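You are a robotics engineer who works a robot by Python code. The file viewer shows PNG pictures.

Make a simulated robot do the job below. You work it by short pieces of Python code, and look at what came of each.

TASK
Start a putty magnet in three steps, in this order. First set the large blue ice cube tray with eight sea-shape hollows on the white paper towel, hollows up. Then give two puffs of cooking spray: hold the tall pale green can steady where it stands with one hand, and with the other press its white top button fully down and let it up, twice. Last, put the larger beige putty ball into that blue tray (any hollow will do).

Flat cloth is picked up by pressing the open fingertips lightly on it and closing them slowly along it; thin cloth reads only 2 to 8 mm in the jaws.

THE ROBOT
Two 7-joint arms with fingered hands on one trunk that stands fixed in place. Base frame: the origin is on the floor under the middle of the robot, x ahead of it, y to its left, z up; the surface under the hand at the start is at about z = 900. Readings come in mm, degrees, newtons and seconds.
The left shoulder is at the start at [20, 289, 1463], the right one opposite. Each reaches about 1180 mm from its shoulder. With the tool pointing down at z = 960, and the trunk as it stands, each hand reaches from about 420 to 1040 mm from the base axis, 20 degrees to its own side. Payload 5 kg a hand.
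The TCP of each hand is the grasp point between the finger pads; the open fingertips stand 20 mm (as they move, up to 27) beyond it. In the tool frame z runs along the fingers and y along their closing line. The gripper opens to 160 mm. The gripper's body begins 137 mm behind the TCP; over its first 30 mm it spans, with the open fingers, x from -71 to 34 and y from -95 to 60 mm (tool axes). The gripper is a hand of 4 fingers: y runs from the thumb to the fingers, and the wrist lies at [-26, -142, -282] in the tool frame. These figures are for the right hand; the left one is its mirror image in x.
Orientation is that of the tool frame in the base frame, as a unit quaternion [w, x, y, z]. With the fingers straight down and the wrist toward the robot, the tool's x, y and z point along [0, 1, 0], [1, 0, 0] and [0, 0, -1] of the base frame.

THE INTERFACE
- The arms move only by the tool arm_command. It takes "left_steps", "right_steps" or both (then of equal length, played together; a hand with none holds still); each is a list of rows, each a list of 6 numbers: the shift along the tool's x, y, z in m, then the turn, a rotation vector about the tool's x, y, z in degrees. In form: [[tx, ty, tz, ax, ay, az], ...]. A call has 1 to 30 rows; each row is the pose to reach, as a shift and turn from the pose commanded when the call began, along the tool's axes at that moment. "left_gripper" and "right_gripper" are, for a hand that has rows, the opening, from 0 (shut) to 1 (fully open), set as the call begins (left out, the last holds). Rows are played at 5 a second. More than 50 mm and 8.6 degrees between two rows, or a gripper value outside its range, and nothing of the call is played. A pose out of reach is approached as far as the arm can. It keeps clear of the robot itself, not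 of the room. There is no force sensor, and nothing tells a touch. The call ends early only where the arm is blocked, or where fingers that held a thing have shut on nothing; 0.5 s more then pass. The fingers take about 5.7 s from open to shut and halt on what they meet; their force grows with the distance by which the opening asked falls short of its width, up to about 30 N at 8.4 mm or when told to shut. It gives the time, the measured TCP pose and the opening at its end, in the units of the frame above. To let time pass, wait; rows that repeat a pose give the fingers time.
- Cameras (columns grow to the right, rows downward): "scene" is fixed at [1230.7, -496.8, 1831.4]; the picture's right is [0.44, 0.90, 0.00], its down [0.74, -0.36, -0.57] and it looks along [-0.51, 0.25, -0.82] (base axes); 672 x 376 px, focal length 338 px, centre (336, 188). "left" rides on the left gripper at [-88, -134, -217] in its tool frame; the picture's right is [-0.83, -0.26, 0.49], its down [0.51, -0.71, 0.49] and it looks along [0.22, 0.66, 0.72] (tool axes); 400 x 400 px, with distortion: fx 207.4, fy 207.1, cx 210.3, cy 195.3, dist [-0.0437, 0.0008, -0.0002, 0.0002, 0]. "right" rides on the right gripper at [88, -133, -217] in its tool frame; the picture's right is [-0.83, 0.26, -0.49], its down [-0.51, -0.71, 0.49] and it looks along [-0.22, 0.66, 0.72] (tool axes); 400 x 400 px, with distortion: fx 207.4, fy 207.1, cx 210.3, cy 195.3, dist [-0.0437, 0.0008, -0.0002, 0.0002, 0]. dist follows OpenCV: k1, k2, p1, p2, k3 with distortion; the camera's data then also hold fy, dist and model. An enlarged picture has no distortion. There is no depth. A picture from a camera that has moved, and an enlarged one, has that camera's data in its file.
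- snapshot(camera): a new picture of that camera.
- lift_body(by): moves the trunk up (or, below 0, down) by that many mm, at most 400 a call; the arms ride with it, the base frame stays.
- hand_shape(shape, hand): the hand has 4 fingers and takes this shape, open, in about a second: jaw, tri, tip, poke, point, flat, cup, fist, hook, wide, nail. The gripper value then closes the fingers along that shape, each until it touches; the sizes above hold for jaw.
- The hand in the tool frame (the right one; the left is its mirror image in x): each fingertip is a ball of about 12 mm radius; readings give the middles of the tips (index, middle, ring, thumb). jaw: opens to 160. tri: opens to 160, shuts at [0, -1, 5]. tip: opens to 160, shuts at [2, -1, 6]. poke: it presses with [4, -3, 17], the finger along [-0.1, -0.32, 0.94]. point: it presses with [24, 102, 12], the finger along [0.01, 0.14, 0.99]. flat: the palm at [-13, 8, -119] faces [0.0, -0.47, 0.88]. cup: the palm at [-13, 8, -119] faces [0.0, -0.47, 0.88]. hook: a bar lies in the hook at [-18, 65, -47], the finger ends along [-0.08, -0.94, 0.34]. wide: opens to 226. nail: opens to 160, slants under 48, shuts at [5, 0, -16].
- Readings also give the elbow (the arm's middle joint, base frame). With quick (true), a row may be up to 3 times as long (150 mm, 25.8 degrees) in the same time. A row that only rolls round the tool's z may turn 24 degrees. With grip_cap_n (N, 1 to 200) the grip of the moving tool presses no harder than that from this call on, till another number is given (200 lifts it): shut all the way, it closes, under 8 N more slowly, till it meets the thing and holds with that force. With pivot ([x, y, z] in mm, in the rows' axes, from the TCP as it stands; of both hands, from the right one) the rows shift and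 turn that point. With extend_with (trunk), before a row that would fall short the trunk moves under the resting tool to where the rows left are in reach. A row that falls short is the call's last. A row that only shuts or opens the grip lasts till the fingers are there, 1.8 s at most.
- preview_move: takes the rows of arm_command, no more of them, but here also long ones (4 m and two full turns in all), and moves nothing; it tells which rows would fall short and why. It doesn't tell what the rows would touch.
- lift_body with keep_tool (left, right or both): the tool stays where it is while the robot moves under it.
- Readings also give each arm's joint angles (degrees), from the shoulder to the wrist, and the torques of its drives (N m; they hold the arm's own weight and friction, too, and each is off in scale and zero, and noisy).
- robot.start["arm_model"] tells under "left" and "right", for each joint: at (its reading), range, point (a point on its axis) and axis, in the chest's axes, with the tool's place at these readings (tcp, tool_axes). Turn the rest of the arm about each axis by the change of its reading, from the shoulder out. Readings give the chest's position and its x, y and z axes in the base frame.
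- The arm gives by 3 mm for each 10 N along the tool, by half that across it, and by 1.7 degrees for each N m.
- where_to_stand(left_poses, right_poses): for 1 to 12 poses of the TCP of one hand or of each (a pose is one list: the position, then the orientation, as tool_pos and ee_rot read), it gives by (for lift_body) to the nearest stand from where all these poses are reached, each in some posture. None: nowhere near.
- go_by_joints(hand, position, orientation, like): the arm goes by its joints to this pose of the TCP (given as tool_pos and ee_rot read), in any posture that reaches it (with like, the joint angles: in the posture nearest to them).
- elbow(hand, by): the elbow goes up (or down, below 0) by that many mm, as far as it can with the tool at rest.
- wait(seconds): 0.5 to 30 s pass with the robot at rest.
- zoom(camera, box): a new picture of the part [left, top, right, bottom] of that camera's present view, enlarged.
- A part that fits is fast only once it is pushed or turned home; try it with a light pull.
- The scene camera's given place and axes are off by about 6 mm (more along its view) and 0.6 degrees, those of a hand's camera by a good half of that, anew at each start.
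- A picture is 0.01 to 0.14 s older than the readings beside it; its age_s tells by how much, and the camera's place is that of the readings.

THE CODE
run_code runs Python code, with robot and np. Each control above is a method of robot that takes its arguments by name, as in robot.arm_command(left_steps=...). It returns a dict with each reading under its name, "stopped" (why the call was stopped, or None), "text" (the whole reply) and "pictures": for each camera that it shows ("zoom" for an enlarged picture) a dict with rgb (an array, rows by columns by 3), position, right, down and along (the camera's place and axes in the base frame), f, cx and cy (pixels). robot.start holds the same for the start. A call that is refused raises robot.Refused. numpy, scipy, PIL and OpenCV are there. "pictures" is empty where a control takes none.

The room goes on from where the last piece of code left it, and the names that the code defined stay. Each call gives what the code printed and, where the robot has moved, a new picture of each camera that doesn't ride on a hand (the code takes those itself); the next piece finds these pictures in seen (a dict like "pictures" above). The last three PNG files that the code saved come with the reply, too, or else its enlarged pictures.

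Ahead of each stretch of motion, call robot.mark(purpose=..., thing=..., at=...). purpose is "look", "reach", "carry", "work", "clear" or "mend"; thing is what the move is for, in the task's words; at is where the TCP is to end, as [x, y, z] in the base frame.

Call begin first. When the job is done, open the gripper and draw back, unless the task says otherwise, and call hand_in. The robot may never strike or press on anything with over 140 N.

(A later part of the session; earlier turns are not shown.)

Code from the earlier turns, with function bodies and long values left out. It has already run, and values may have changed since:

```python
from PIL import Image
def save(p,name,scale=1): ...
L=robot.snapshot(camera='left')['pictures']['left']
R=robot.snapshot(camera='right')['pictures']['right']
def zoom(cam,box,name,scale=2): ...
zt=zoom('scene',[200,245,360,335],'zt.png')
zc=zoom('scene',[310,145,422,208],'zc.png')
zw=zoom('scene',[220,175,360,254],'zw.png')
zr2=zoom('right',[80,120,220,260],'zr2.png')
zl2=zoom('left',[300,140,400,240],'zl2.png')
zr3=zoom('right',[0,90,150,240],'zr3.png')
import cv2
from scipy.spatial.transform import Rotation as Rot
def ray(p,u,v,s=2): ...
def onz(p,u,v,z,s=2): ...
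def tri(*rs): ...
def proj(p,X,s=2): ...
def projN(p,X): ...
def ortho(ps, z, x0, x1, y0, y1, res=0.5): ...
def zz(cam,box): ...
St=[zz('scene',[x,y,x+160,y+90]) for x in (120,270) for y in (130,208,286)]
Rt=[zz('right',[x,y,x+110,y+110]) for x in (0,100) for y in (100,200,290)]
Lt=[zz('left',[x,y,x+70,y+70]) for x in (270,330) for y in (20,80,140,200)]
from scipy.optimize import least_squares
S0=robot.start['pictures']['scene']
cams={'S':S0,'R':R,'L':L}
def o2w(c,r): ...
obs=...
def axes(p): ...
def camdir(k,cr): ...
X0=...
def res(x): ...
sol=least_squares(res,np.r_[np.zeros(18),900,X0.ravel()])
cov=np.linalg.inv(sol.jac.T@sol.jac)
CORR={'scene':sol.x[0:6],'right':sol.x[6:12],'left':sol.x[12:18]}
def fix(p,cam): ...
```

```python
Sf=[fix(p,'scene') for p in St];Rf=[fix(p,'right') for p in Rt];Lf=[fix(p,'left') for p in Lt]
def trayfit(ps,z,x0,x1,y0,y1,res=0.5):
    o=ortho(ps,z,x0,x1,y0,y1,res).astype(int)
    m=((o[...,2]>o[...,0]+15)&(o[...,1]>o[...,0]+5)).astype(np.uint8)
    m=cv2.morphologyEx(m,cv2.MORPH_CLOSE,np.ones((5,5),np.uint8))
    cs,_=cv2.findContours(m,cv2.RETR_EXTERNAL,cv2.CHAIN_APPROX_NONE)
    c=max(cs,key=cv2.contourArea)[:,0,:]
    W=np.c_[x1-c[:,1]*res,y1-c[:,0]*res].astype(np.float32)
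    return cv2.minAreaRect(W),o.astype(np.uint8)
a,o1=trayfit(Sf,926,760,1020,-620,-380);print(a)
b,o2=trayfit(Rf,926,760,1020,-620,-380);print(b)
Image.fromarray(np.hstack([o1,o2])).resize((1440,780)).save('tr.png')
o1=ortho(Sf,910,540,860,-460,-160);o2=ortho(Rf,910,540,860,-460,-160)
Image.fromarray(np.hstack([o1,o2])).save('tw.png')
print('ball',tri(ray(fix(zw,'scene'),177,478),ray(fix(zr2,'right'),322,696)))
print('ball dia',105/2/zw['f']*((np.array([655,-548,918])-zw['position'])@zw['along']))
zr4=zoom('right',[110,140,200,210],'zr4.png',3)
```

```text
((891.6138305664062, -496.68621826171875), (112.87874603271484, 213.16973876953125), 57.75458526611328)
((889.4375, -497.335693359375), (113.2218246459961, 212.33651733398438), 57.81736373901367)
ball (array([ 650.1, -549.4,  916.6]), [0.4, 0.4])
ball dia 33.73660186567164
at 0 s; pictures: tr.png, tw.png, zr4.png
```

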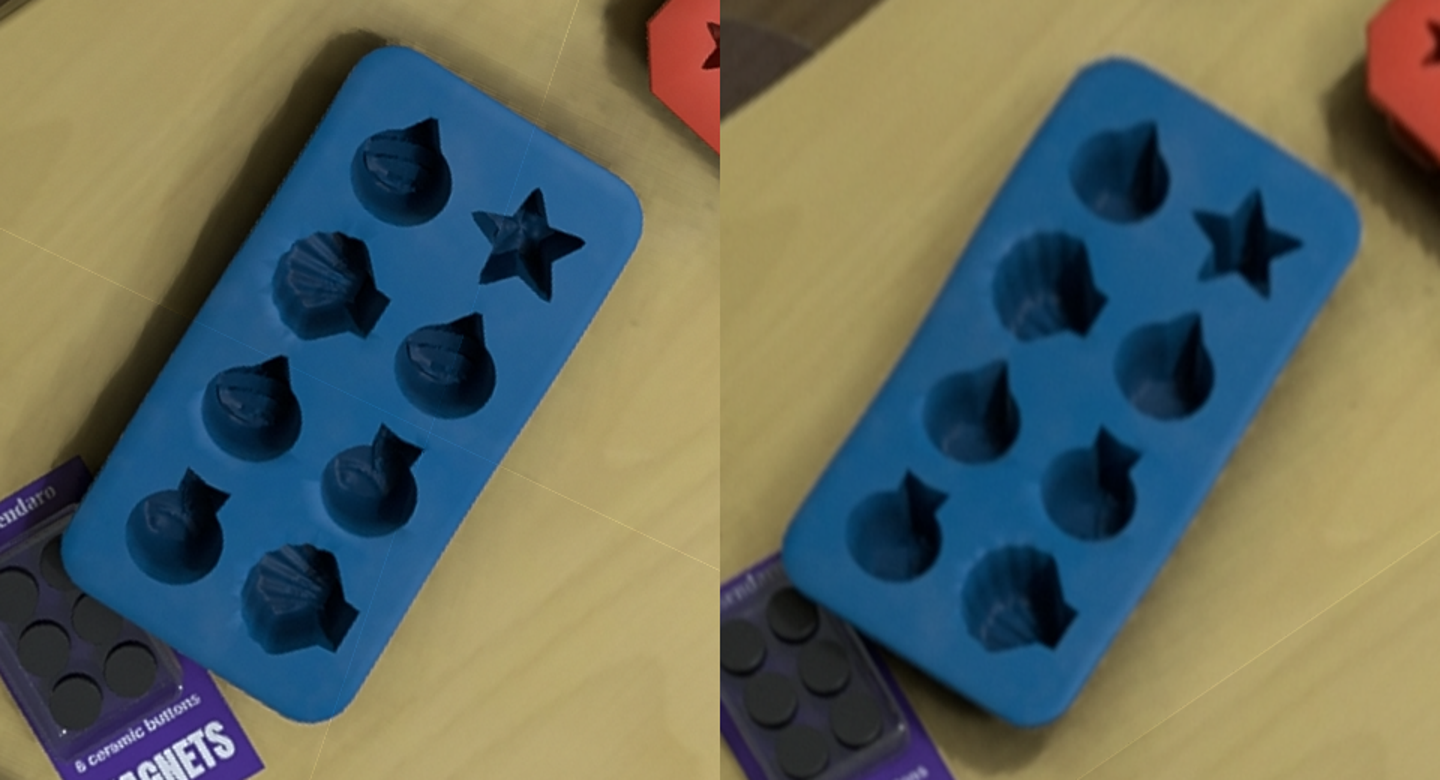

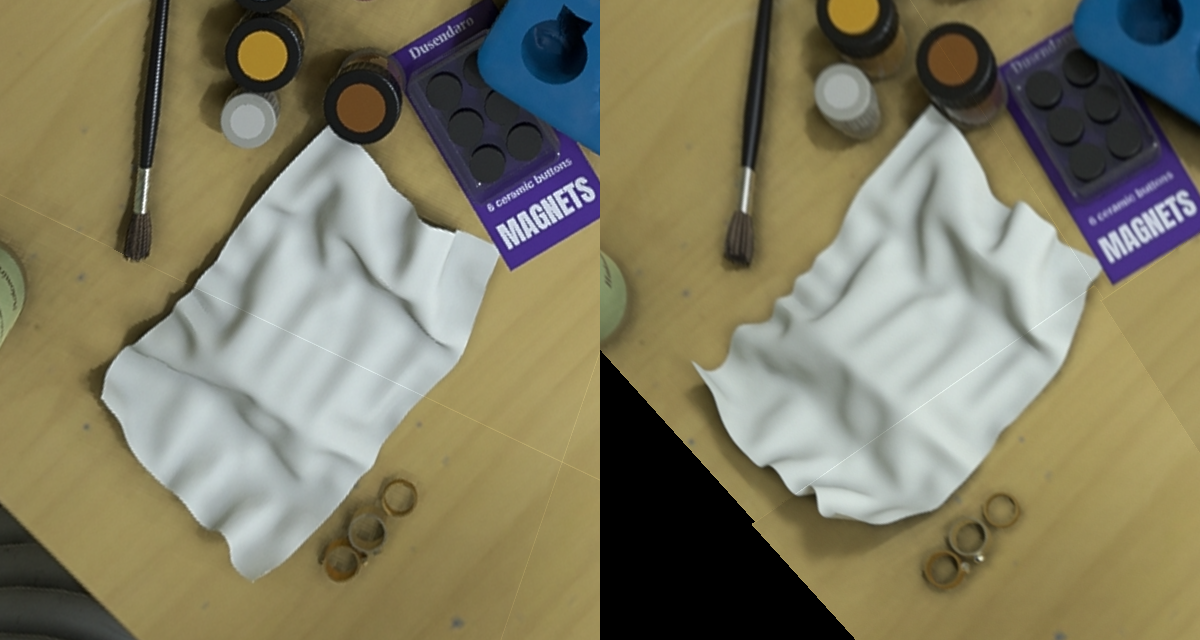

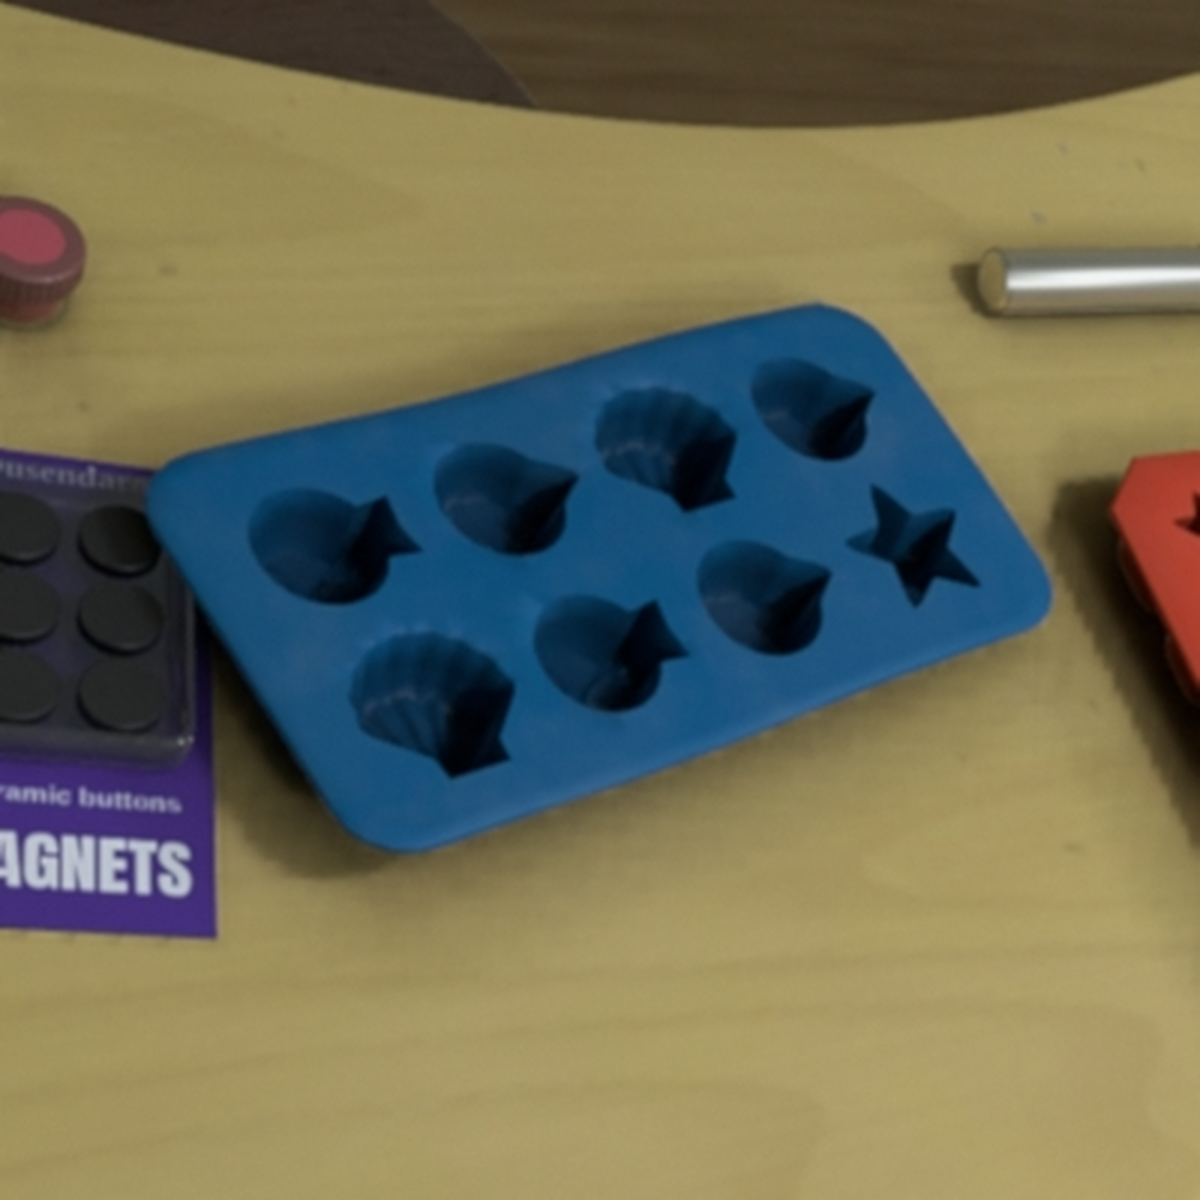

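```python
import matplotlib
matplotlib.use('Agg')
import matplotlib.pyplot as plt
```

```text
Traceback (most recent call last):
  File "code9", line 2, in <module>
    import matplotlib
ModuleNotFoundError: No module named 'matplotlib'
at 0 s; pictures: none, as the robot has not moved
```

```python
a_=fix(zz('scene',[255,172,375,240]),'scene');b_=fix(zz('right',[0,135,110,245]),'right')
def gray(o): return cv2.cvtColor(o,cv2.COLOR_RGB2GRAY).astype(np.float32)
zs=np.arange(900,940,1.0);sc=[]
for z in zs:
    A=gray(ortho([a_],z,560,820,-430,-190,1));B=gray(ortho([b_],z,560,820,-430,-190,1))
    g=lambda x:cv2.GaussianBlur(x,(0,0),5)
    A=cv2.GaussianBlur(A,(0,0),1);B=cv2.GaussianBlur(B,(0,0),1)
    ma,mb=g(A),g(B);sc.append(g((g(A*B)-ma*mb)/np.sqrt((g(A*A)-ma*ma+1)*(g(B*B)-mb*mb+1))))
H=zs[np.argmax(sc,0)]
o=ortho([a_],912,560,820,-430,-190,1);m=(o[...,2]>0.9*o[...,0])&(o[...,2]>90)
np.set_printoptions(linewidth=200,suppress=True)
print('     ',np.arange(-190,-430,-12))
for r in range(0,260,10): print(820-r,np.where(m[r,::12],H[r,::12]-902,-1).astype(int))
hm=cv2.applyColorMap(((H-900)*6).astype(np.uint8),cv2.COLORMAP_JET)[...,::-1].copy();hm[~m]=0
Image.fromarray(np.hstack([o,hm])).resize((1440,780)).save('h.png')
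save(b_,'b.png',3)
```

```text
[-190 -202 -214 -226 -238 -250 -262 -274 -286 -298 -310 -322 -334 -346 -358 -370 -382 -394 -406 -418]
820 [-1 -1 -1 -1 -1 -1 -1 -1 -1 -1 -1 -1 -1 -1 -1 -1 -1 -1 -1 -1]
810 [-1 -1 -1 -1  2 -1 -1 -1 21 -1 -1 -1 -1 -1 -1 -1 -1 -1 -1 -1]
800 [-1 -1 -1 -1 -1 -1 -1 19 20 20 -1 -1 -1 -1 -1 -1 -1 -1 -1 -1]
790 [-1 -1 -1 -1 -1 -1 -1 -1 18 -1 -1 13 15 -1 -1 -1 -1 -1 -1 -1]
780 [-1 -1 -1 -1 -1 -1 -1 -1 -1 -1 12 13 14 13 -1 -1 -1 -1 -1 -1]
770 [-1 -1 -1 -1 -1 -1 -1 -1 -1 11 12 12 14 10 -1 -1 -1 -1 -1 -1]
760 [-1 -1 -1 -1 -1 -1 -1 -1 -1 11 10 11 13  5  5 -1 -1 -1  2  1]
750 [-1 -1 -1 -1 -1 -1 -1 -1  8  7  7 11 15 18 15 17 -1 -1  2  1]
740 [-1 -1 -1 -1 -1 -1 -1  7  6  5  5 11 15 17 18 18 14  2 -1  1]
730 [-1 -1 -1 -1 -1 -1 -1  7  7  7  5  7 14 17 19 19 13  2  2  1]
720 [-1 -1 -1 -1 -1 -1  8  8  8  8  6  5  6 15 18 19 17  4 -1 -1]
710 [-1 -1 -1 -1 -1  8  9 14 14 12  8  6  5  7 13 13  9  5 -1 -1]
700 [-1 -1 -1 -1 -1  9 15 17 17 14 11  8  6  5  7  8  8  5 -1 -1]
690 [-1 -1 -1 -1 12 14 18 20 19 16 13 10  8  6  5  7  7 -1 -1 -1]
680 [-1 -1 -1  5 11 12 14 19 21 18 15 12 10  7  5  5  5 -1 -1 -1]
670 [-1 -1  3  4  8  9 11 13 20 20 16 14 12  7  5  4 -1 -1 -1 -1]
660 [-1 -1 21 22  6  6  8 12 17 19 18 16 13  7  5 -1 -1 -1 -1 -1]
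650 [-1 -1 -1 20  8  7  5  6  9 13 17 15 12  7  3 -1 -1 -1 -1 -1]
640 [-1 -1 -1 17 17 11  8  6  6  9 13 13 11  5 -1 -1 -1 -1 -1 -1]
630 [-1 -1 -1 -1 17 15 12  8  5  6  9 10  8  5 -1 -1 -1 -1 -1 -1]
620 [-1 -1 -1 -1 -1 20 22 14 37  7  7  7  6 -1 -1 -1 -1 -1 -1 -1]
610 [-1 -1 -1 -1 -1 -1 23 24 37 13  2  9 -1 -1 -1 -1 -1 -1 -1 -1]
600 [-1 -1 -1 -1 -1 -1 23 25 36 35 21 -1 -1 -1 -1 -1 -1 -1 -1 -1]
590 [-1 -1 -1 -1 -1 -1 -1 -1 36 35 -2 -1 -1 -1 -1 -1 -1 -1 -1 -1]
580 [-1 -1 -1 -1 -1 -1 -1 -1 36 -2 -1 -1 -1 -1 -1 -1 -1 -1 -1 -1]
570 [-1 -1 -1 -1 -1 -1 -1 -1 -1 -1 -1 -1 -1 -1 -1 -1 -1 -1 -1 -1]
at 0 s; pictures: h.png, b.png
```

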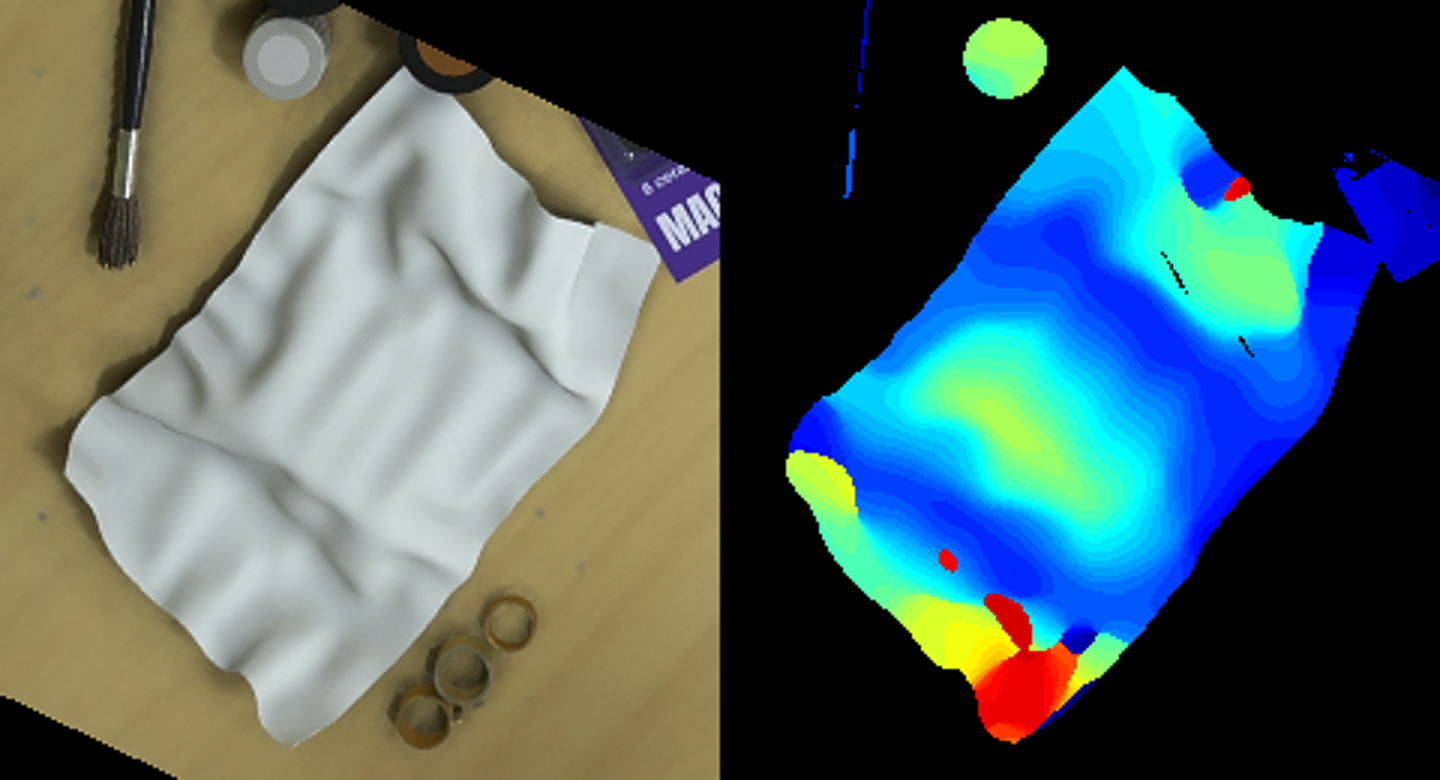

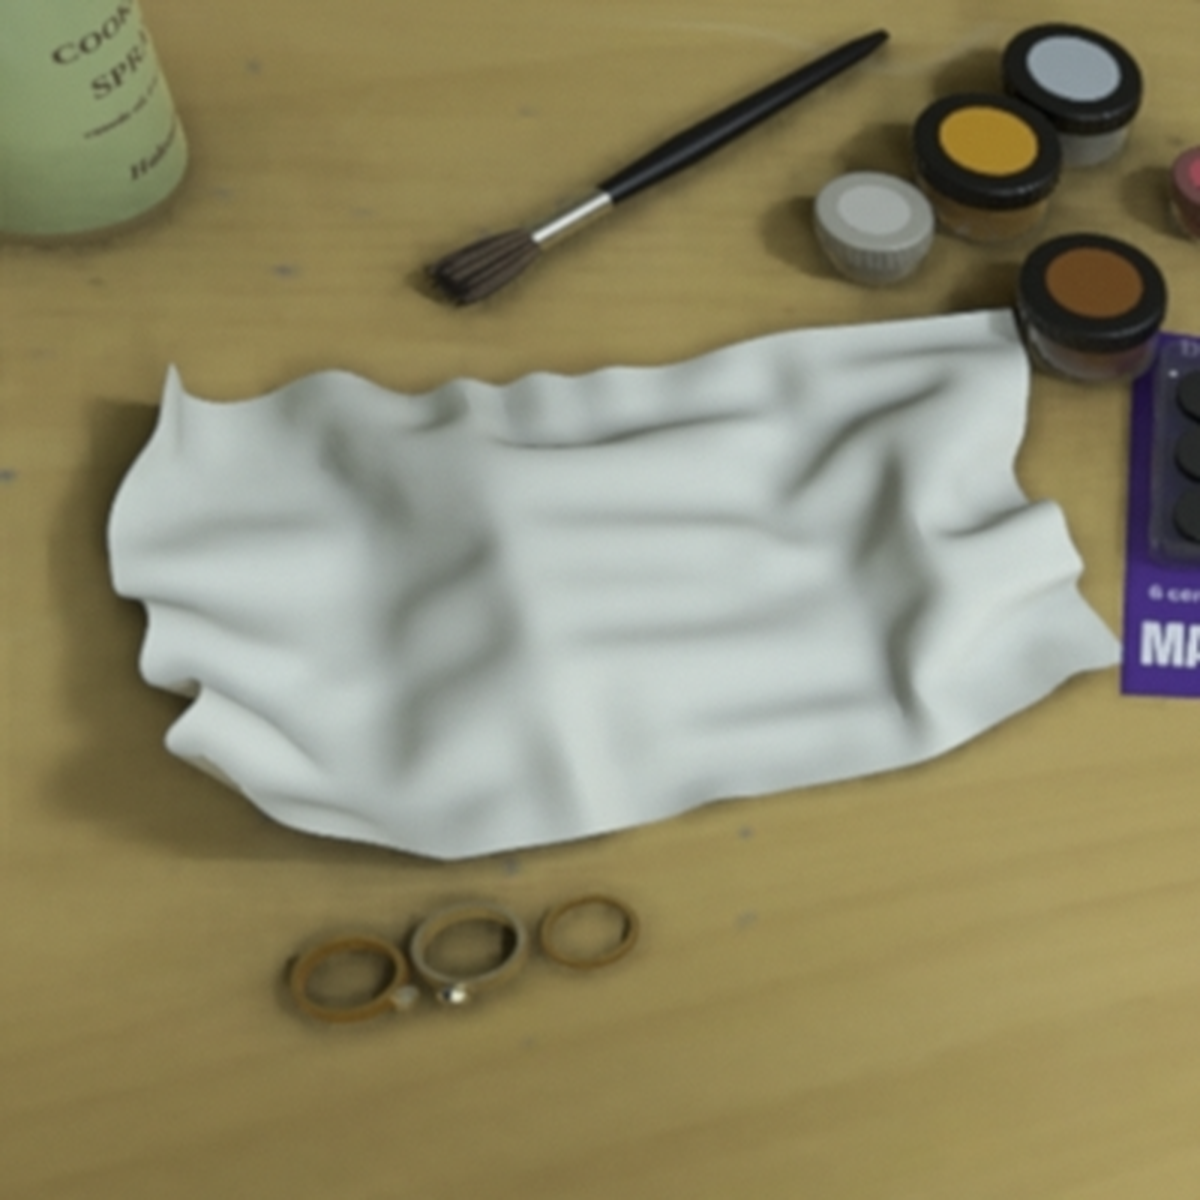

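```python
from scipy.spatial.transform import Slerp
from scipy.interpolate import PchipInterpolator
def q2R(q): return Rot.from_quat([q[1],q[2],q[3],q[0]])
def R2q(r): x,y,z,w=r.as_quat();return [float(w),float(x),float(y),float(z)]
def down(yaw): return Rot.from_euler('z',yaw,degrees=True)*Rot.from_matrix(np.array([[0,1,0],[1,0,0],[0,0,-1.]]).T)
def side(yaw,pitch=0):
    z=np.array([np.cos(np.radians(pitch)),0,-np.sin(np.radians(pitch))]);y=np.array([0,1.,0]);x=np.cross(y,z)
    return Rot.from_euler('z',yaw,degrees=True)*Rot.from_matrix(np.array([x,y,z]).T)
st=dict(robot.start)
def pose(h): return np.array(st[h+'_tool_pos'],float),q2R(st[h+'_ee_rot'])
def rows_for(h,poses,base=None):
    p0,r0=base or pose(h)
    return [[*map(float,r0.inv().apply(np.array(p)-p0)/1000),*map(float,(r0.inv()*r).as_rotvec(degrees=True))] for p,r in poses]
def P(p,r): return [*map(float,p),*R2q(r)]
Rg=down(57.8);Cg=np.array([890.5,-497,933.]);Pg=Cg+Rg.apply([8,0,0])
Rp=down(50);Cp=np.array([684,-301,940.]);Pp=Cp+Rp.apply([8,0,0])
r=robot.where_to_stand(right_poses=[P(Pg,Rg),P(Pg+[0,0,70],Rg),P(Pp,Rp),P([712,-145,1150],down(45)),P([650,-549,928],down(20))],left_poses=[P([712,-145,1010],side(-60)),P([660,-55,1010],side(-60))])
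print(r['text'])
print(robot.preview_move(right_steps=rows_for('right',[(Pg+[0,0,70],Rg),(Pg,Rg)]))['text'])
print(robot.preview_move(left_steps=rows_for('left',[([660,-55,1010],side(-60)),([712,-145,1010],side(-60))]))['text'])
```

```text
by: None
right hand would fall short: row 1, 2 (row 1: the arm is stretched; short by 30.0 mm and 4.0 degrees; no clear posture reaches the last pose from here; it does with the tool turned by [-16.0, -25.0, 0.0] degrees about the base axes; with extend_with the robot looks for a place from which the rows are in reach)
right fingertips at the last pose, as now bent (base frame): [[920.0, -408.0, 929.0], [946.0, -423.0, 928.0], [971.0, -438.0, 933.0], [831.0, -570.0, 931.0]]
every row is in reach
left fingertips at the last pose, as now bent (base frame): [[793.0, -103.0, 1022.0], [795.0, -103.0, 992.0], [793.0, -97.0, 963.0], [633.0, -193.0, 1010.0]]
at 0 s; pictures: scene
```

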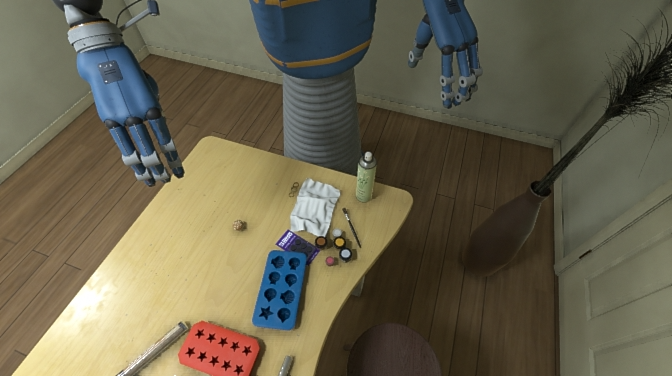

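```python
AM=robot.start['arm_model']
def fk(h,q,dz=0,chest=None,full=False):
    m=AM[h];T=np.eye(4);pts=[]
    for i in range(7):
        a=np.array(m['axis'][i]);a=a/np.linalg.norm(a);p=np.array(m['point'][i])
        pts.append(T[:3,:3]@p+T[:3,3])
        Rm=Rot.from_rotvec(a*(q[i]-m['at'][i]),degrees=True).as_matrix()
        M=np.eye(4);M[:3,:3]=Rm;M[:3,3]=p-Rm@p;T=T@M
    C=np.array(st['chest axes']).T;c=np.array(st['chest position'])+[0,0,dz]
    pos=C@(T[:3,:3]@np.array(m['tcp'])+T[:3,3])+c
    r=Rot.from_matrix(C@T[:3,:3]@np.array(m['tool_axes']).T)
    if full: return pos,r,[C@p+c for p in pts]
    return pos,r
def ik(h,p,r,q0=None,dz=0):
    q0=np.array(st[h+'_joint angles'] if q0 is None else q0,float);rg=np.array(AM[h]['range'])
    def f(q):
        a,b=fk(h,q,dz);return np.r_[a-p,(b.inv()*r).as_rotvec(degrees=True)*4,(q-q0)*0.01]
    s=least_squares(f,np.clip(q0,rg[:,0]+.01,rg[:,1]-.01),bounds=(rg[:,0],rg[:,1]));return s.x,np.linalg.norm(s.fun[:6])
print(fk('right',st['right_joint angles'])[0],st['right_tool_pos'])
for th in (6,8,10,12,15,20):
    Rg=down(57.8)*Rot.from_euler('y',-th,degrees=True);Pg=Cg+Rg.apply([4,0,0])
    print(th,Rg.apply([0,0,1]).round(2),robot.where_to_stand(right_poses=[P(Pg,Rg),P(Pg+[0,0,50],Rg)])['text'],[ (ik('right',Pg,Rg,dz=d)[0].round(),round(ik('right',Pg,Rg,dz=d)[1],1)) for d in (-100,-200)])
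```

```text
[ 570.3502866  -617.96788824 1250.28468286] [580.0, -622.2, 1243.2]
6 [ 0.09 -0.06 -0.99] by: None [(array([ 83.,  19., -44.,   9., -93.,  71.,  83.]), np.float64(2.2)), (array([ 96.,  14., -43.,  25., -99.,  74.,  79.]), np.float64(0.0))]
8 [ 0.12 -0.07 -0.99] by: None [(array([ 88.,  15., -41.,  23., -96.,  68.,  75.]), np.float64(0.0)), (array([  99.,   12.,  -41.,   32., -100.,   71.,   74.]), np.float64(0.0))]
10 [ 0.15 -0.09 -0.98] by: None [(array([ 92.,  13., -39.,  31., -96.,  65.,  69.]), np.float64(0.0)), (array([ 101.,   11.,  -40.,   38., -100.,   69.,   70.]), np.float64(0.0))]
12 [ 0.18 -0.11 -0.98] by: None [(array([ 94.,  12., -37.,  37., -96.,  62.,  64.]), np.float64(0.0)), (array([ 103.,   10.,  -38.,   43., -100.,   66.,   66.]), np.float64(0.0))]
15 [ 0.22 -0.14 -0.97] by: -200.0 [(array([ 97.,  10., -35.,  44., -95.,  59.,  57.]), np.float64(0.0)), (array([106.,   8., -37.,  49., -99.,  62.,  60.]), np.float64(0.0))]
20 [ 0.29 -0.18 -0.94] by: -200.0 [(array([101.,   9., -32.,  52., -92.,  53.,  46.]), np.float64(0.0)), (array([110.,   7., -34.,  57., -96.,  56.,  51.]), np.float64(0.0))]
at 0 s; pictures: scene
```

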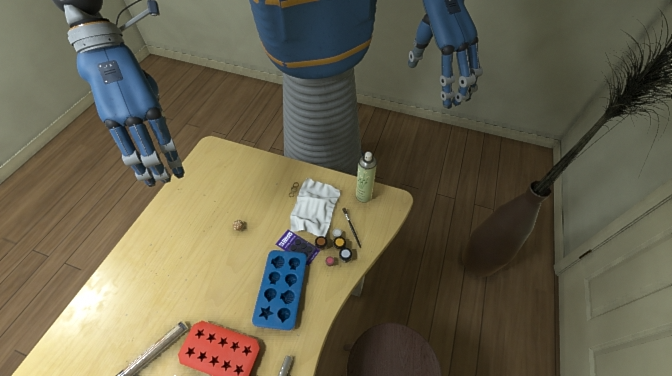

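```python
for th in (6,8,10,12):
  for d in (120,200):
    Rg=down(57.8)*Rot.from_euler('y',-th,degrees=True);Pg=Cg+Rg.apply([4,0,0])
    print(th,d,robot.preview_move(right_steps=rows_for('right',[(Pg+[0,0,d+60],Rg),(Pg+[0,0,d],Rg)]))['text'].split('\n')[0])
```

```text
6 120 every row is in reach
6 200 every row is in reach
8 120 every row is in reach
8 200 every row is in reach
10 120 every row is in reach
10 200 every row is in reach
12 120 every row is in reach
12 200 every row is in reach
at 0 s; pictures: scene
```

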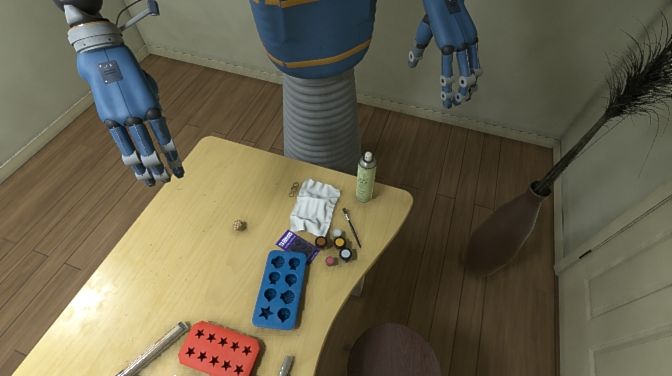

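```python
def upd(r):
    st.update({k:v for k,v in r.items() if k not in('pictures',)});return r
def show(h):
    print('t',st['time_s'],'stopped',st['stopped'],h,st[h+'_tool_pos'],st[h+'_ee_rot'],'gap',st[h+'_finger_gap'])
    print(' tips',st[h+'_fingertips']);p,r=pose(h);print(' tips base',(p+r.apply(st[h+'_fingertips'])).round(1).tolist())
    print(' q',st[h+'_joint angles'],'tau',st[h+'_joint torques'],'elbow',st[h+'_elbow'],'chest',st['chest position'])
def path(start,wps,v=42,w=7.5,n=None,ramp=2.0):
    ps=np.array([start[0]]+[np.array(p,float) for p,_ in wps]);rs=Rot.concatenate([start[1]]+[r for _,r in wps])
    d=[max(np.linalg.norm(ps[i+1]-ps[i])/v,np.degrees((rs[i].inv()*rs[i+1]).magnitude())/w,1e-3) for i in range(len(wps))]
    t=np.r_[0,np.cumsum(d)]
    fp=PchipInterpolator(t,ps);fr=PchipInterpolator(t,(rs[0].inv()*rs).as_rotvec())
    tt=np.linspace(0,t[-1],600);Pp_=fp(tt);Rr=rs[0]*Rot.from_rotvec(fr(tt))
    c=np.r_[0,np.cumsum(np.maximum(np.linalg.norm(np.diff(Pp_,axis=0),axis=1)/v,np.degrees((Rr[:-1].inv()*Rr[1:]).magnitude())/w)+1e-9)]
    if n is None: n=int(np.ceil(c[-1]+ramp))
    k=np.arange(n)+0.5;sp=np.minimum(1,np.minimum(k,n-k)/ramp);s=np.cumsum(sp)/sp.sum()*c[-1]
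    u=np.interp(s,c,tt)
    return [(fp(x),rs[0]*Rot.from_rotvec(fr(x))) for x in u]
CMD={}
def go(h,wps,grip=None,v=42,w=7.5,n=None,cmd=False,check=True,**kw):
    b=CMD[h] if cmd else pose(h)
    ps=path(b,wps,v,w,n);rows=rows_for(h,ps,b)
    if check:
        t=robot.preview_move(**{h+'_steps':rows})['text']
        if 'every row is in reach' not in t: print('NOT MOVED',t);return None
    a={h+'_steps':rows}
    if grip is not None: a[h+'_gripper']=grip
    r=upd(robot.arm_command(**a,**kw));CMD[h]=ps[-1];print(len(rows),'rows');show(h);return r
Rg=down(57.8)*Rot.from_euler('y',-7,degrees=True)
# tray middle between thumb and the two fingers, tips about 12 mm beyond the TCP
Pg=np.array([890.5,-497,920.5])-Rg.apply([-2,0,12])
robot.mark(purpose='reach',thing='large blue ice cube tray',at=Pg.round().tolist())
upd(robot.lift_body(by=-160));upd(robot.hand_shape(shape='tri',hand='right'));show('right')
r=go('right',[(Pg+[-45,-18,95],Rg),(Pg+[0,0,45],Rg)],grip=0.85)
print(r['pictures'].keys())
```

```text
t 3.5 stopped None right [579.0, -621.3, 1083.5] [-0.001, 0.708, 0.706, 0.0] gap 157.8
 tips [[14.5, 90.8, 4.8], [-15.0, 91.4, 6.0], [-45.0, -11.8, -79.7], [0.5, -92.8, 3.3]]
 tips base [[669.8, -607.1, 1078.6], [670.3, -636.5, 1077.3], [567.2, -666.4, 1163.2], [486.2, -620.5, 1080.3]]
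 q [143.7, 6.1, -48.1, 111.0, -92.1, 43.8, 70.2] tau [37.31, -14.72, -8.46, -15.17, 2.32, 1.55, 0.01] elbow [302.2, -361.8, 1646.3] chest [8.8, -5.2, 1303.7]
13 rows
t 6.8 stopped None right [890.8, -495.0, 977.0] [0.057, 0.273, 0.96, -0.016] gap 136.3
 tips [[15.0, 80.0, 6.8], [-14.5, 79.8, 6.5], [-45.5, -11.3, -87.0], [0.4, -82.0, 4.6]]
 tips base [[920.9, -419.6, 968.5], [945.7, -435.1, 972.3], [914.5, -523.0, 1068.8], [847.8, -564.8, 972.4]]
 q [102.8, 14.2, -31.6, 34.7, -110.7, 69.5, 74.5] tau [59.61, -3.3, -2.84, -17.78, 3.33, 0.58, 0.06] elbow [446.9, -417.4, 1370.0] chest [10.3, -3.7, 1301.6]
dict_keys([])
at 7 s; pictures: scene
```

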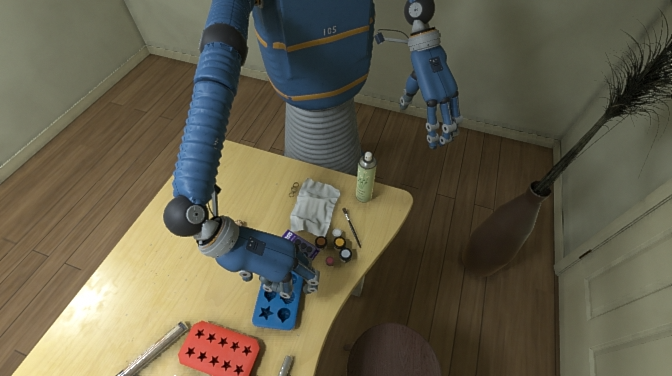

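```python
from PIL import ImageDraw
def tips(h): p,r=pose(h);return p+r.apply(st[h+'_fingertips'])
def view(cam,box,name,s=2,pts=(),balls=(),polys=()):
    p=fix(zz(cam,box) if box is not None else robot.snapshot(camera=cam)['pictures'][cam],cam)
    im=Image.fromarray(np.asarray(p['rgb']).astype(np.uint8));im=im.resize((im.width*s,im.height*s),Image.LANCZOS);d=ImageDraw.Draw(im)
    for X in pts:
        u,v=proj(p,X,s);d.line([u-5,v,u+5,v],fill='red');d.line([u,v-5,u,v+5],fill='red')
    for X in balls:
        u,v=proj(p,X,s);r=12*p['f']*s/((np.array(X)-p['position'])@p['along']);d.ellipse([u-r,v-r,u+r,v+r],outline='yellow')
    for pl in polys: d.line([tuple(proj(p,X,s)) for X in list(pl)+[pl[0]]],fill='lime')
    im.save(name);return p
def trayrect(c,ang):
    r=Rot.from_euler('z',ang,degrees=True);return np.array(c)+r.apply([[106.5,56.5,0],[106.5,-56.5,0],[-106.5,-56.5,0],[-106.5,56.5,0]])
T0=trayrect([890.5,-497,926],-32.2)
v1=view('scene',[200,245,360,335],'v1.png',balls=tips('right'),polys=[T0])
v2=view('right',None,'v2.png',balls=tips('right'),polys=[T0])
v3=view('right',[60,160,300,400],'v3.png',3,balls=tips('right'),polys=[T0])
```

```text
at 7 s; pictures: v1.png, v2.png, v3.png
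```

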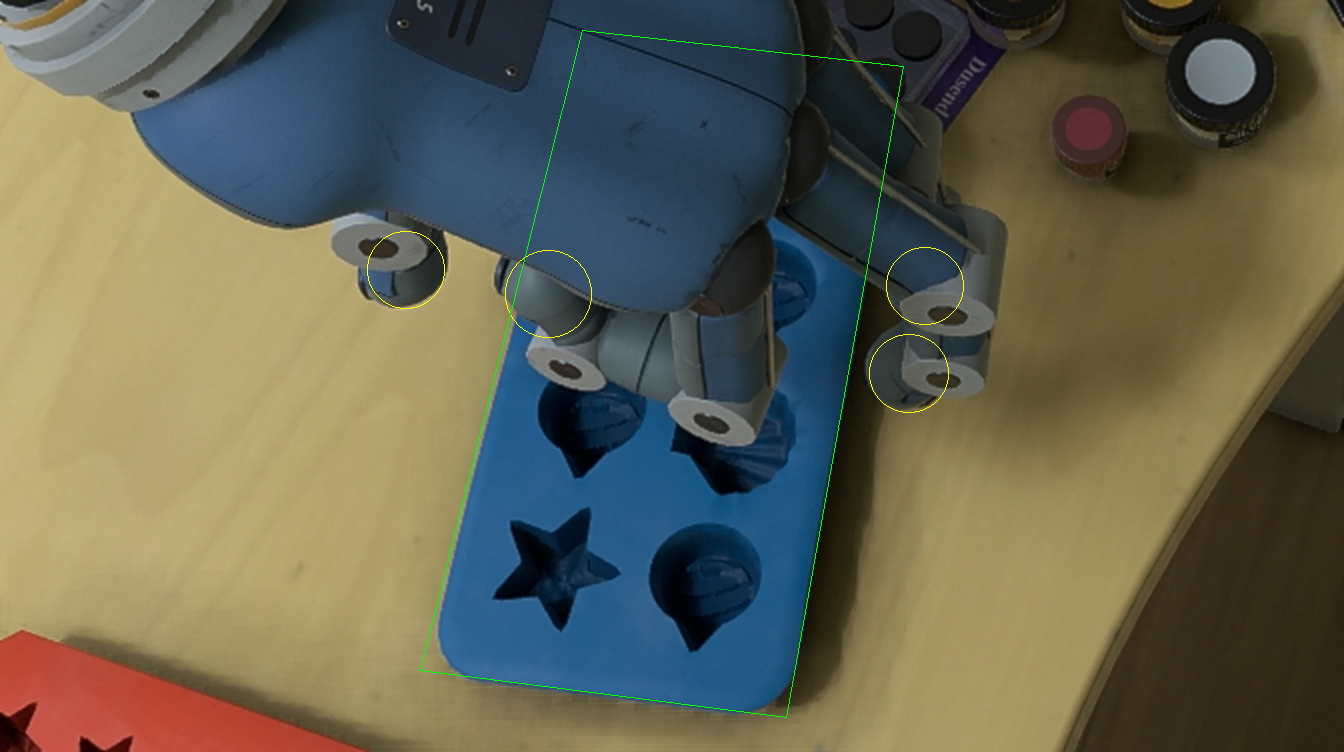

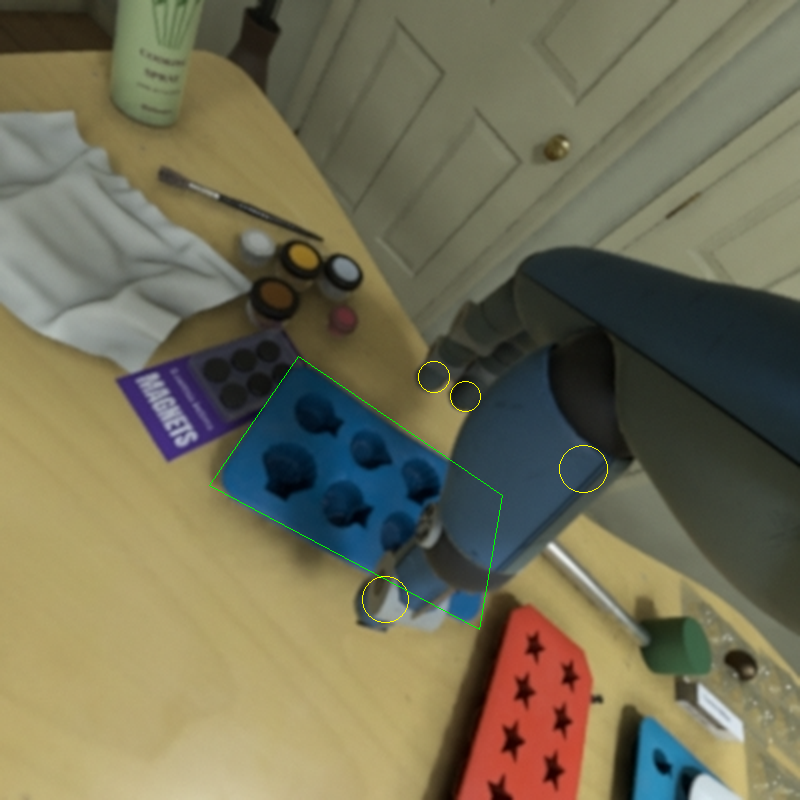

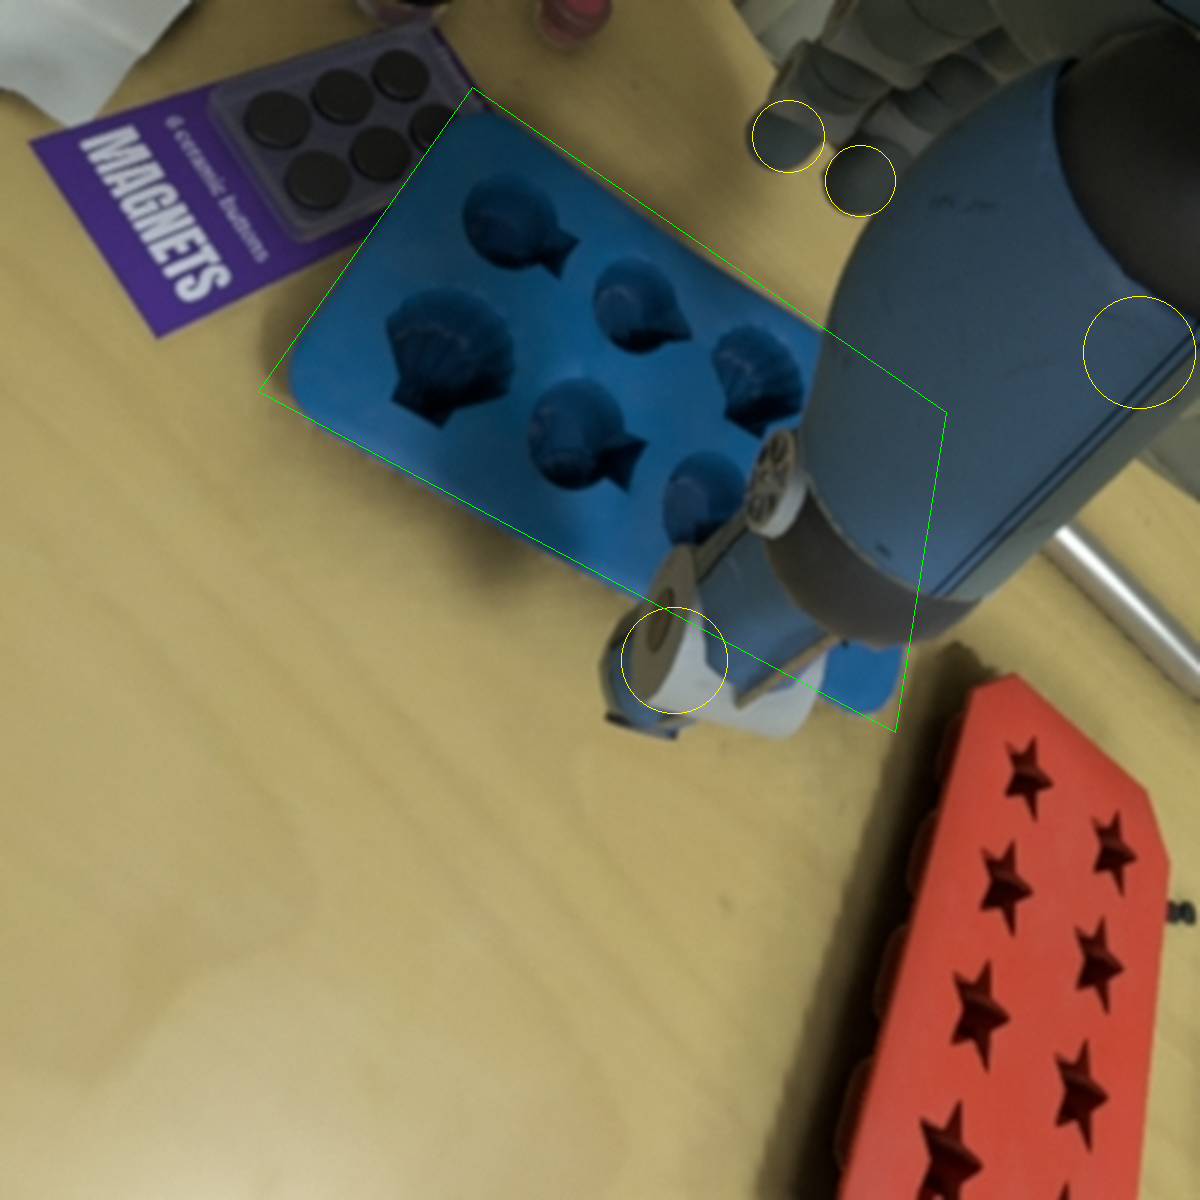

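```python
zwf=fix(zw,'scene');zr2f=fix(zr2,'right')
print(tri(ray(zwf,653,516),ray(zr2f,136,452),ray(v3,30,142,3)),tri(ray(zr2f,136,452),ray(v3,30,142,3)))
print(tri(ray(zwf,531,659),ray(zr2f,269,458),ray(v3,159,338,3)),tri(ray(zr2f,269,458),ray(v3,159,338,3)))
zr4f=fix(zr4,'right')
print(tri(ray(zr4f,421,548,3),ray(v3,561,277,3)),tri(ray(zr4f,689,653,3),ray(v3,628,490,3)),tri(ray(zr4f,452,778,3),ray(v3,392,402,3)))
v4=view('right',[280,280,400,400],'v4.png',2)
v5=view('right',[0,0,200,200],'v5.png',3,pts=[[712.3,-145.4,902.5],[716.8,-198.5,902.5],[641.9,-201,902.5]])
```

```text
(array([ 720.9, -414.8,  902.8]), [0.6, 0.7, 0.8]) (array([ 720.2, -415.8,  905.1]), [0.2, 0.2])
(array([ 752.2, -467.2,  903.1]), [0.3, 0.6, 0.8]) (array([ 751.3, -467.7,  905.4]), [0.5, 0.5])
(array([ 852.7, -456.9,  929.5]), [0.3, 0.3]) (array([ 865.9, -521.1,  930.1]), [0.3, 0.3]) (array([ 801.4, -492.2,  928.8]), [0.6, 0.6])
at 7 s; pictures: v4.png, v5.png
```

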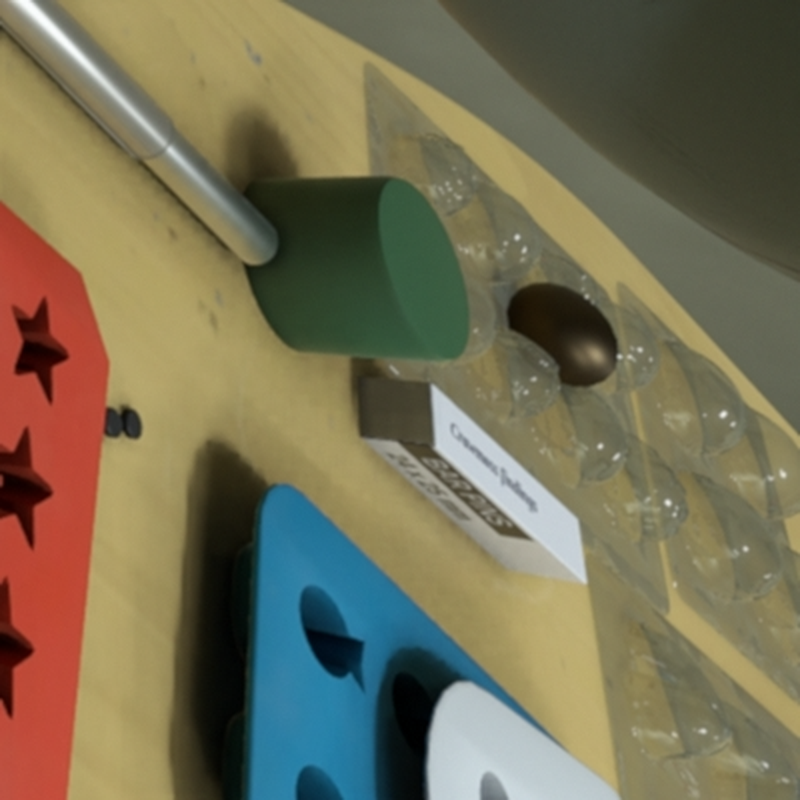

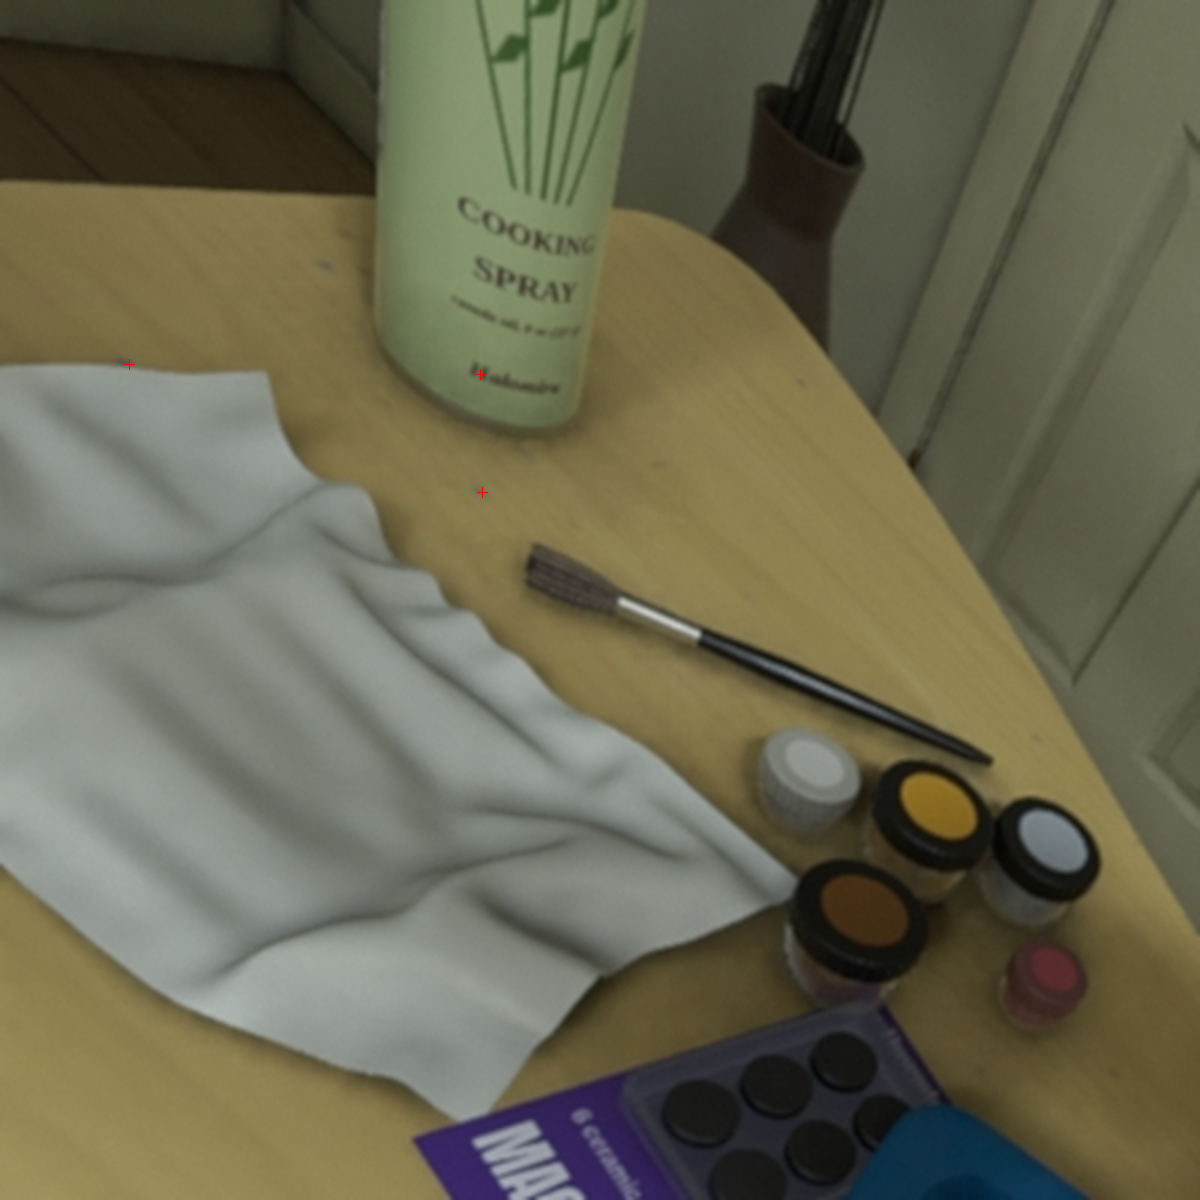

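```python
Pg=np.array([889.7,-497.8,920.7])-Rg.apply([0,-1,6.5]);print(Pg)
robot.mark(purpose='reach',thing='large blue ice cube tray',at=Pg.round().tolist())
go('right',[(Pg,Rg)],v=20)
def grip(h,val,n=1,**kw):
    r=upd(robot.arm_command(**{h+'_steps':[[0]*6]*n,h+'_gripper':val},**kw));show(h);return r
if st['stopped'] is None and abs(pose('right')[0][2]-Pg[2])<2:
    grip('right',0.0,grip_cap_n=12)
v1=view('scene',[200,245,360,335],'v1.png',balls=tips('right'),polys=[T0])
v3=view('right',[60,120,300,360],'v3.png',3,balls=tips('right'),polys=[T0])
```

```text
[ 889.56256374 -496.5316885   927.15154999]
5 rows
t 8.3 stopped None right [886.8, -495.5, 926.1] [0.059, 0.277, 0.959, -0.017] gap 136.3
 tips [[15.0, 80.0, 6.8], [-14.5, 79.8, 6.5], [-45.5, -11.3, -87.0], [0.4, -82.0, 4.6]]
 tips base [[917.6, -420.3, 917.5], [942.2, -436.1, 921.4], [910.0, -523.5, 1018.0], [843.2, -565.0, 921.5]]
 q [99.3, 14.3, -30.7, 34.8, -108.6, 66.6, 72.0] tau [59.82, -2.13, -3.25, -17.68, 3.37, 0.74, 0.13] elbow [450.1, -418.2, 1342.0] chest [10.7, -3.9, 1301.6]
t 11.5 stopped None right [885.6, -495.2, 928.8] [0.061, 0.278, 0.959, -0.017] gap 106.0
 tips [[14.5, 65.7, 5.7], [-14.9, 66.0, 5.3], [-46.7, -7.0, -103.6], [-0.3, -67.3, 5.6]]
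 tips base [[909.2, -432.4, 921.4], [934.0, -447.7, 925.5], [909.9, -519.0, 1037.5], [850.5, -552.6, 923.2]]
 q [100.4, 13.9, -30.7, 37.1, -108.4, 66.1, 70.8] tau [59.81, -3.22, -3.44, -18.03, 3.29, 0.98, 0.09] elbow [447.9, -413.4, 1350.7] chest [10.5, -3.8, 1301.5]
at 12 s; pictures: scene, v1.png, v3.png
```

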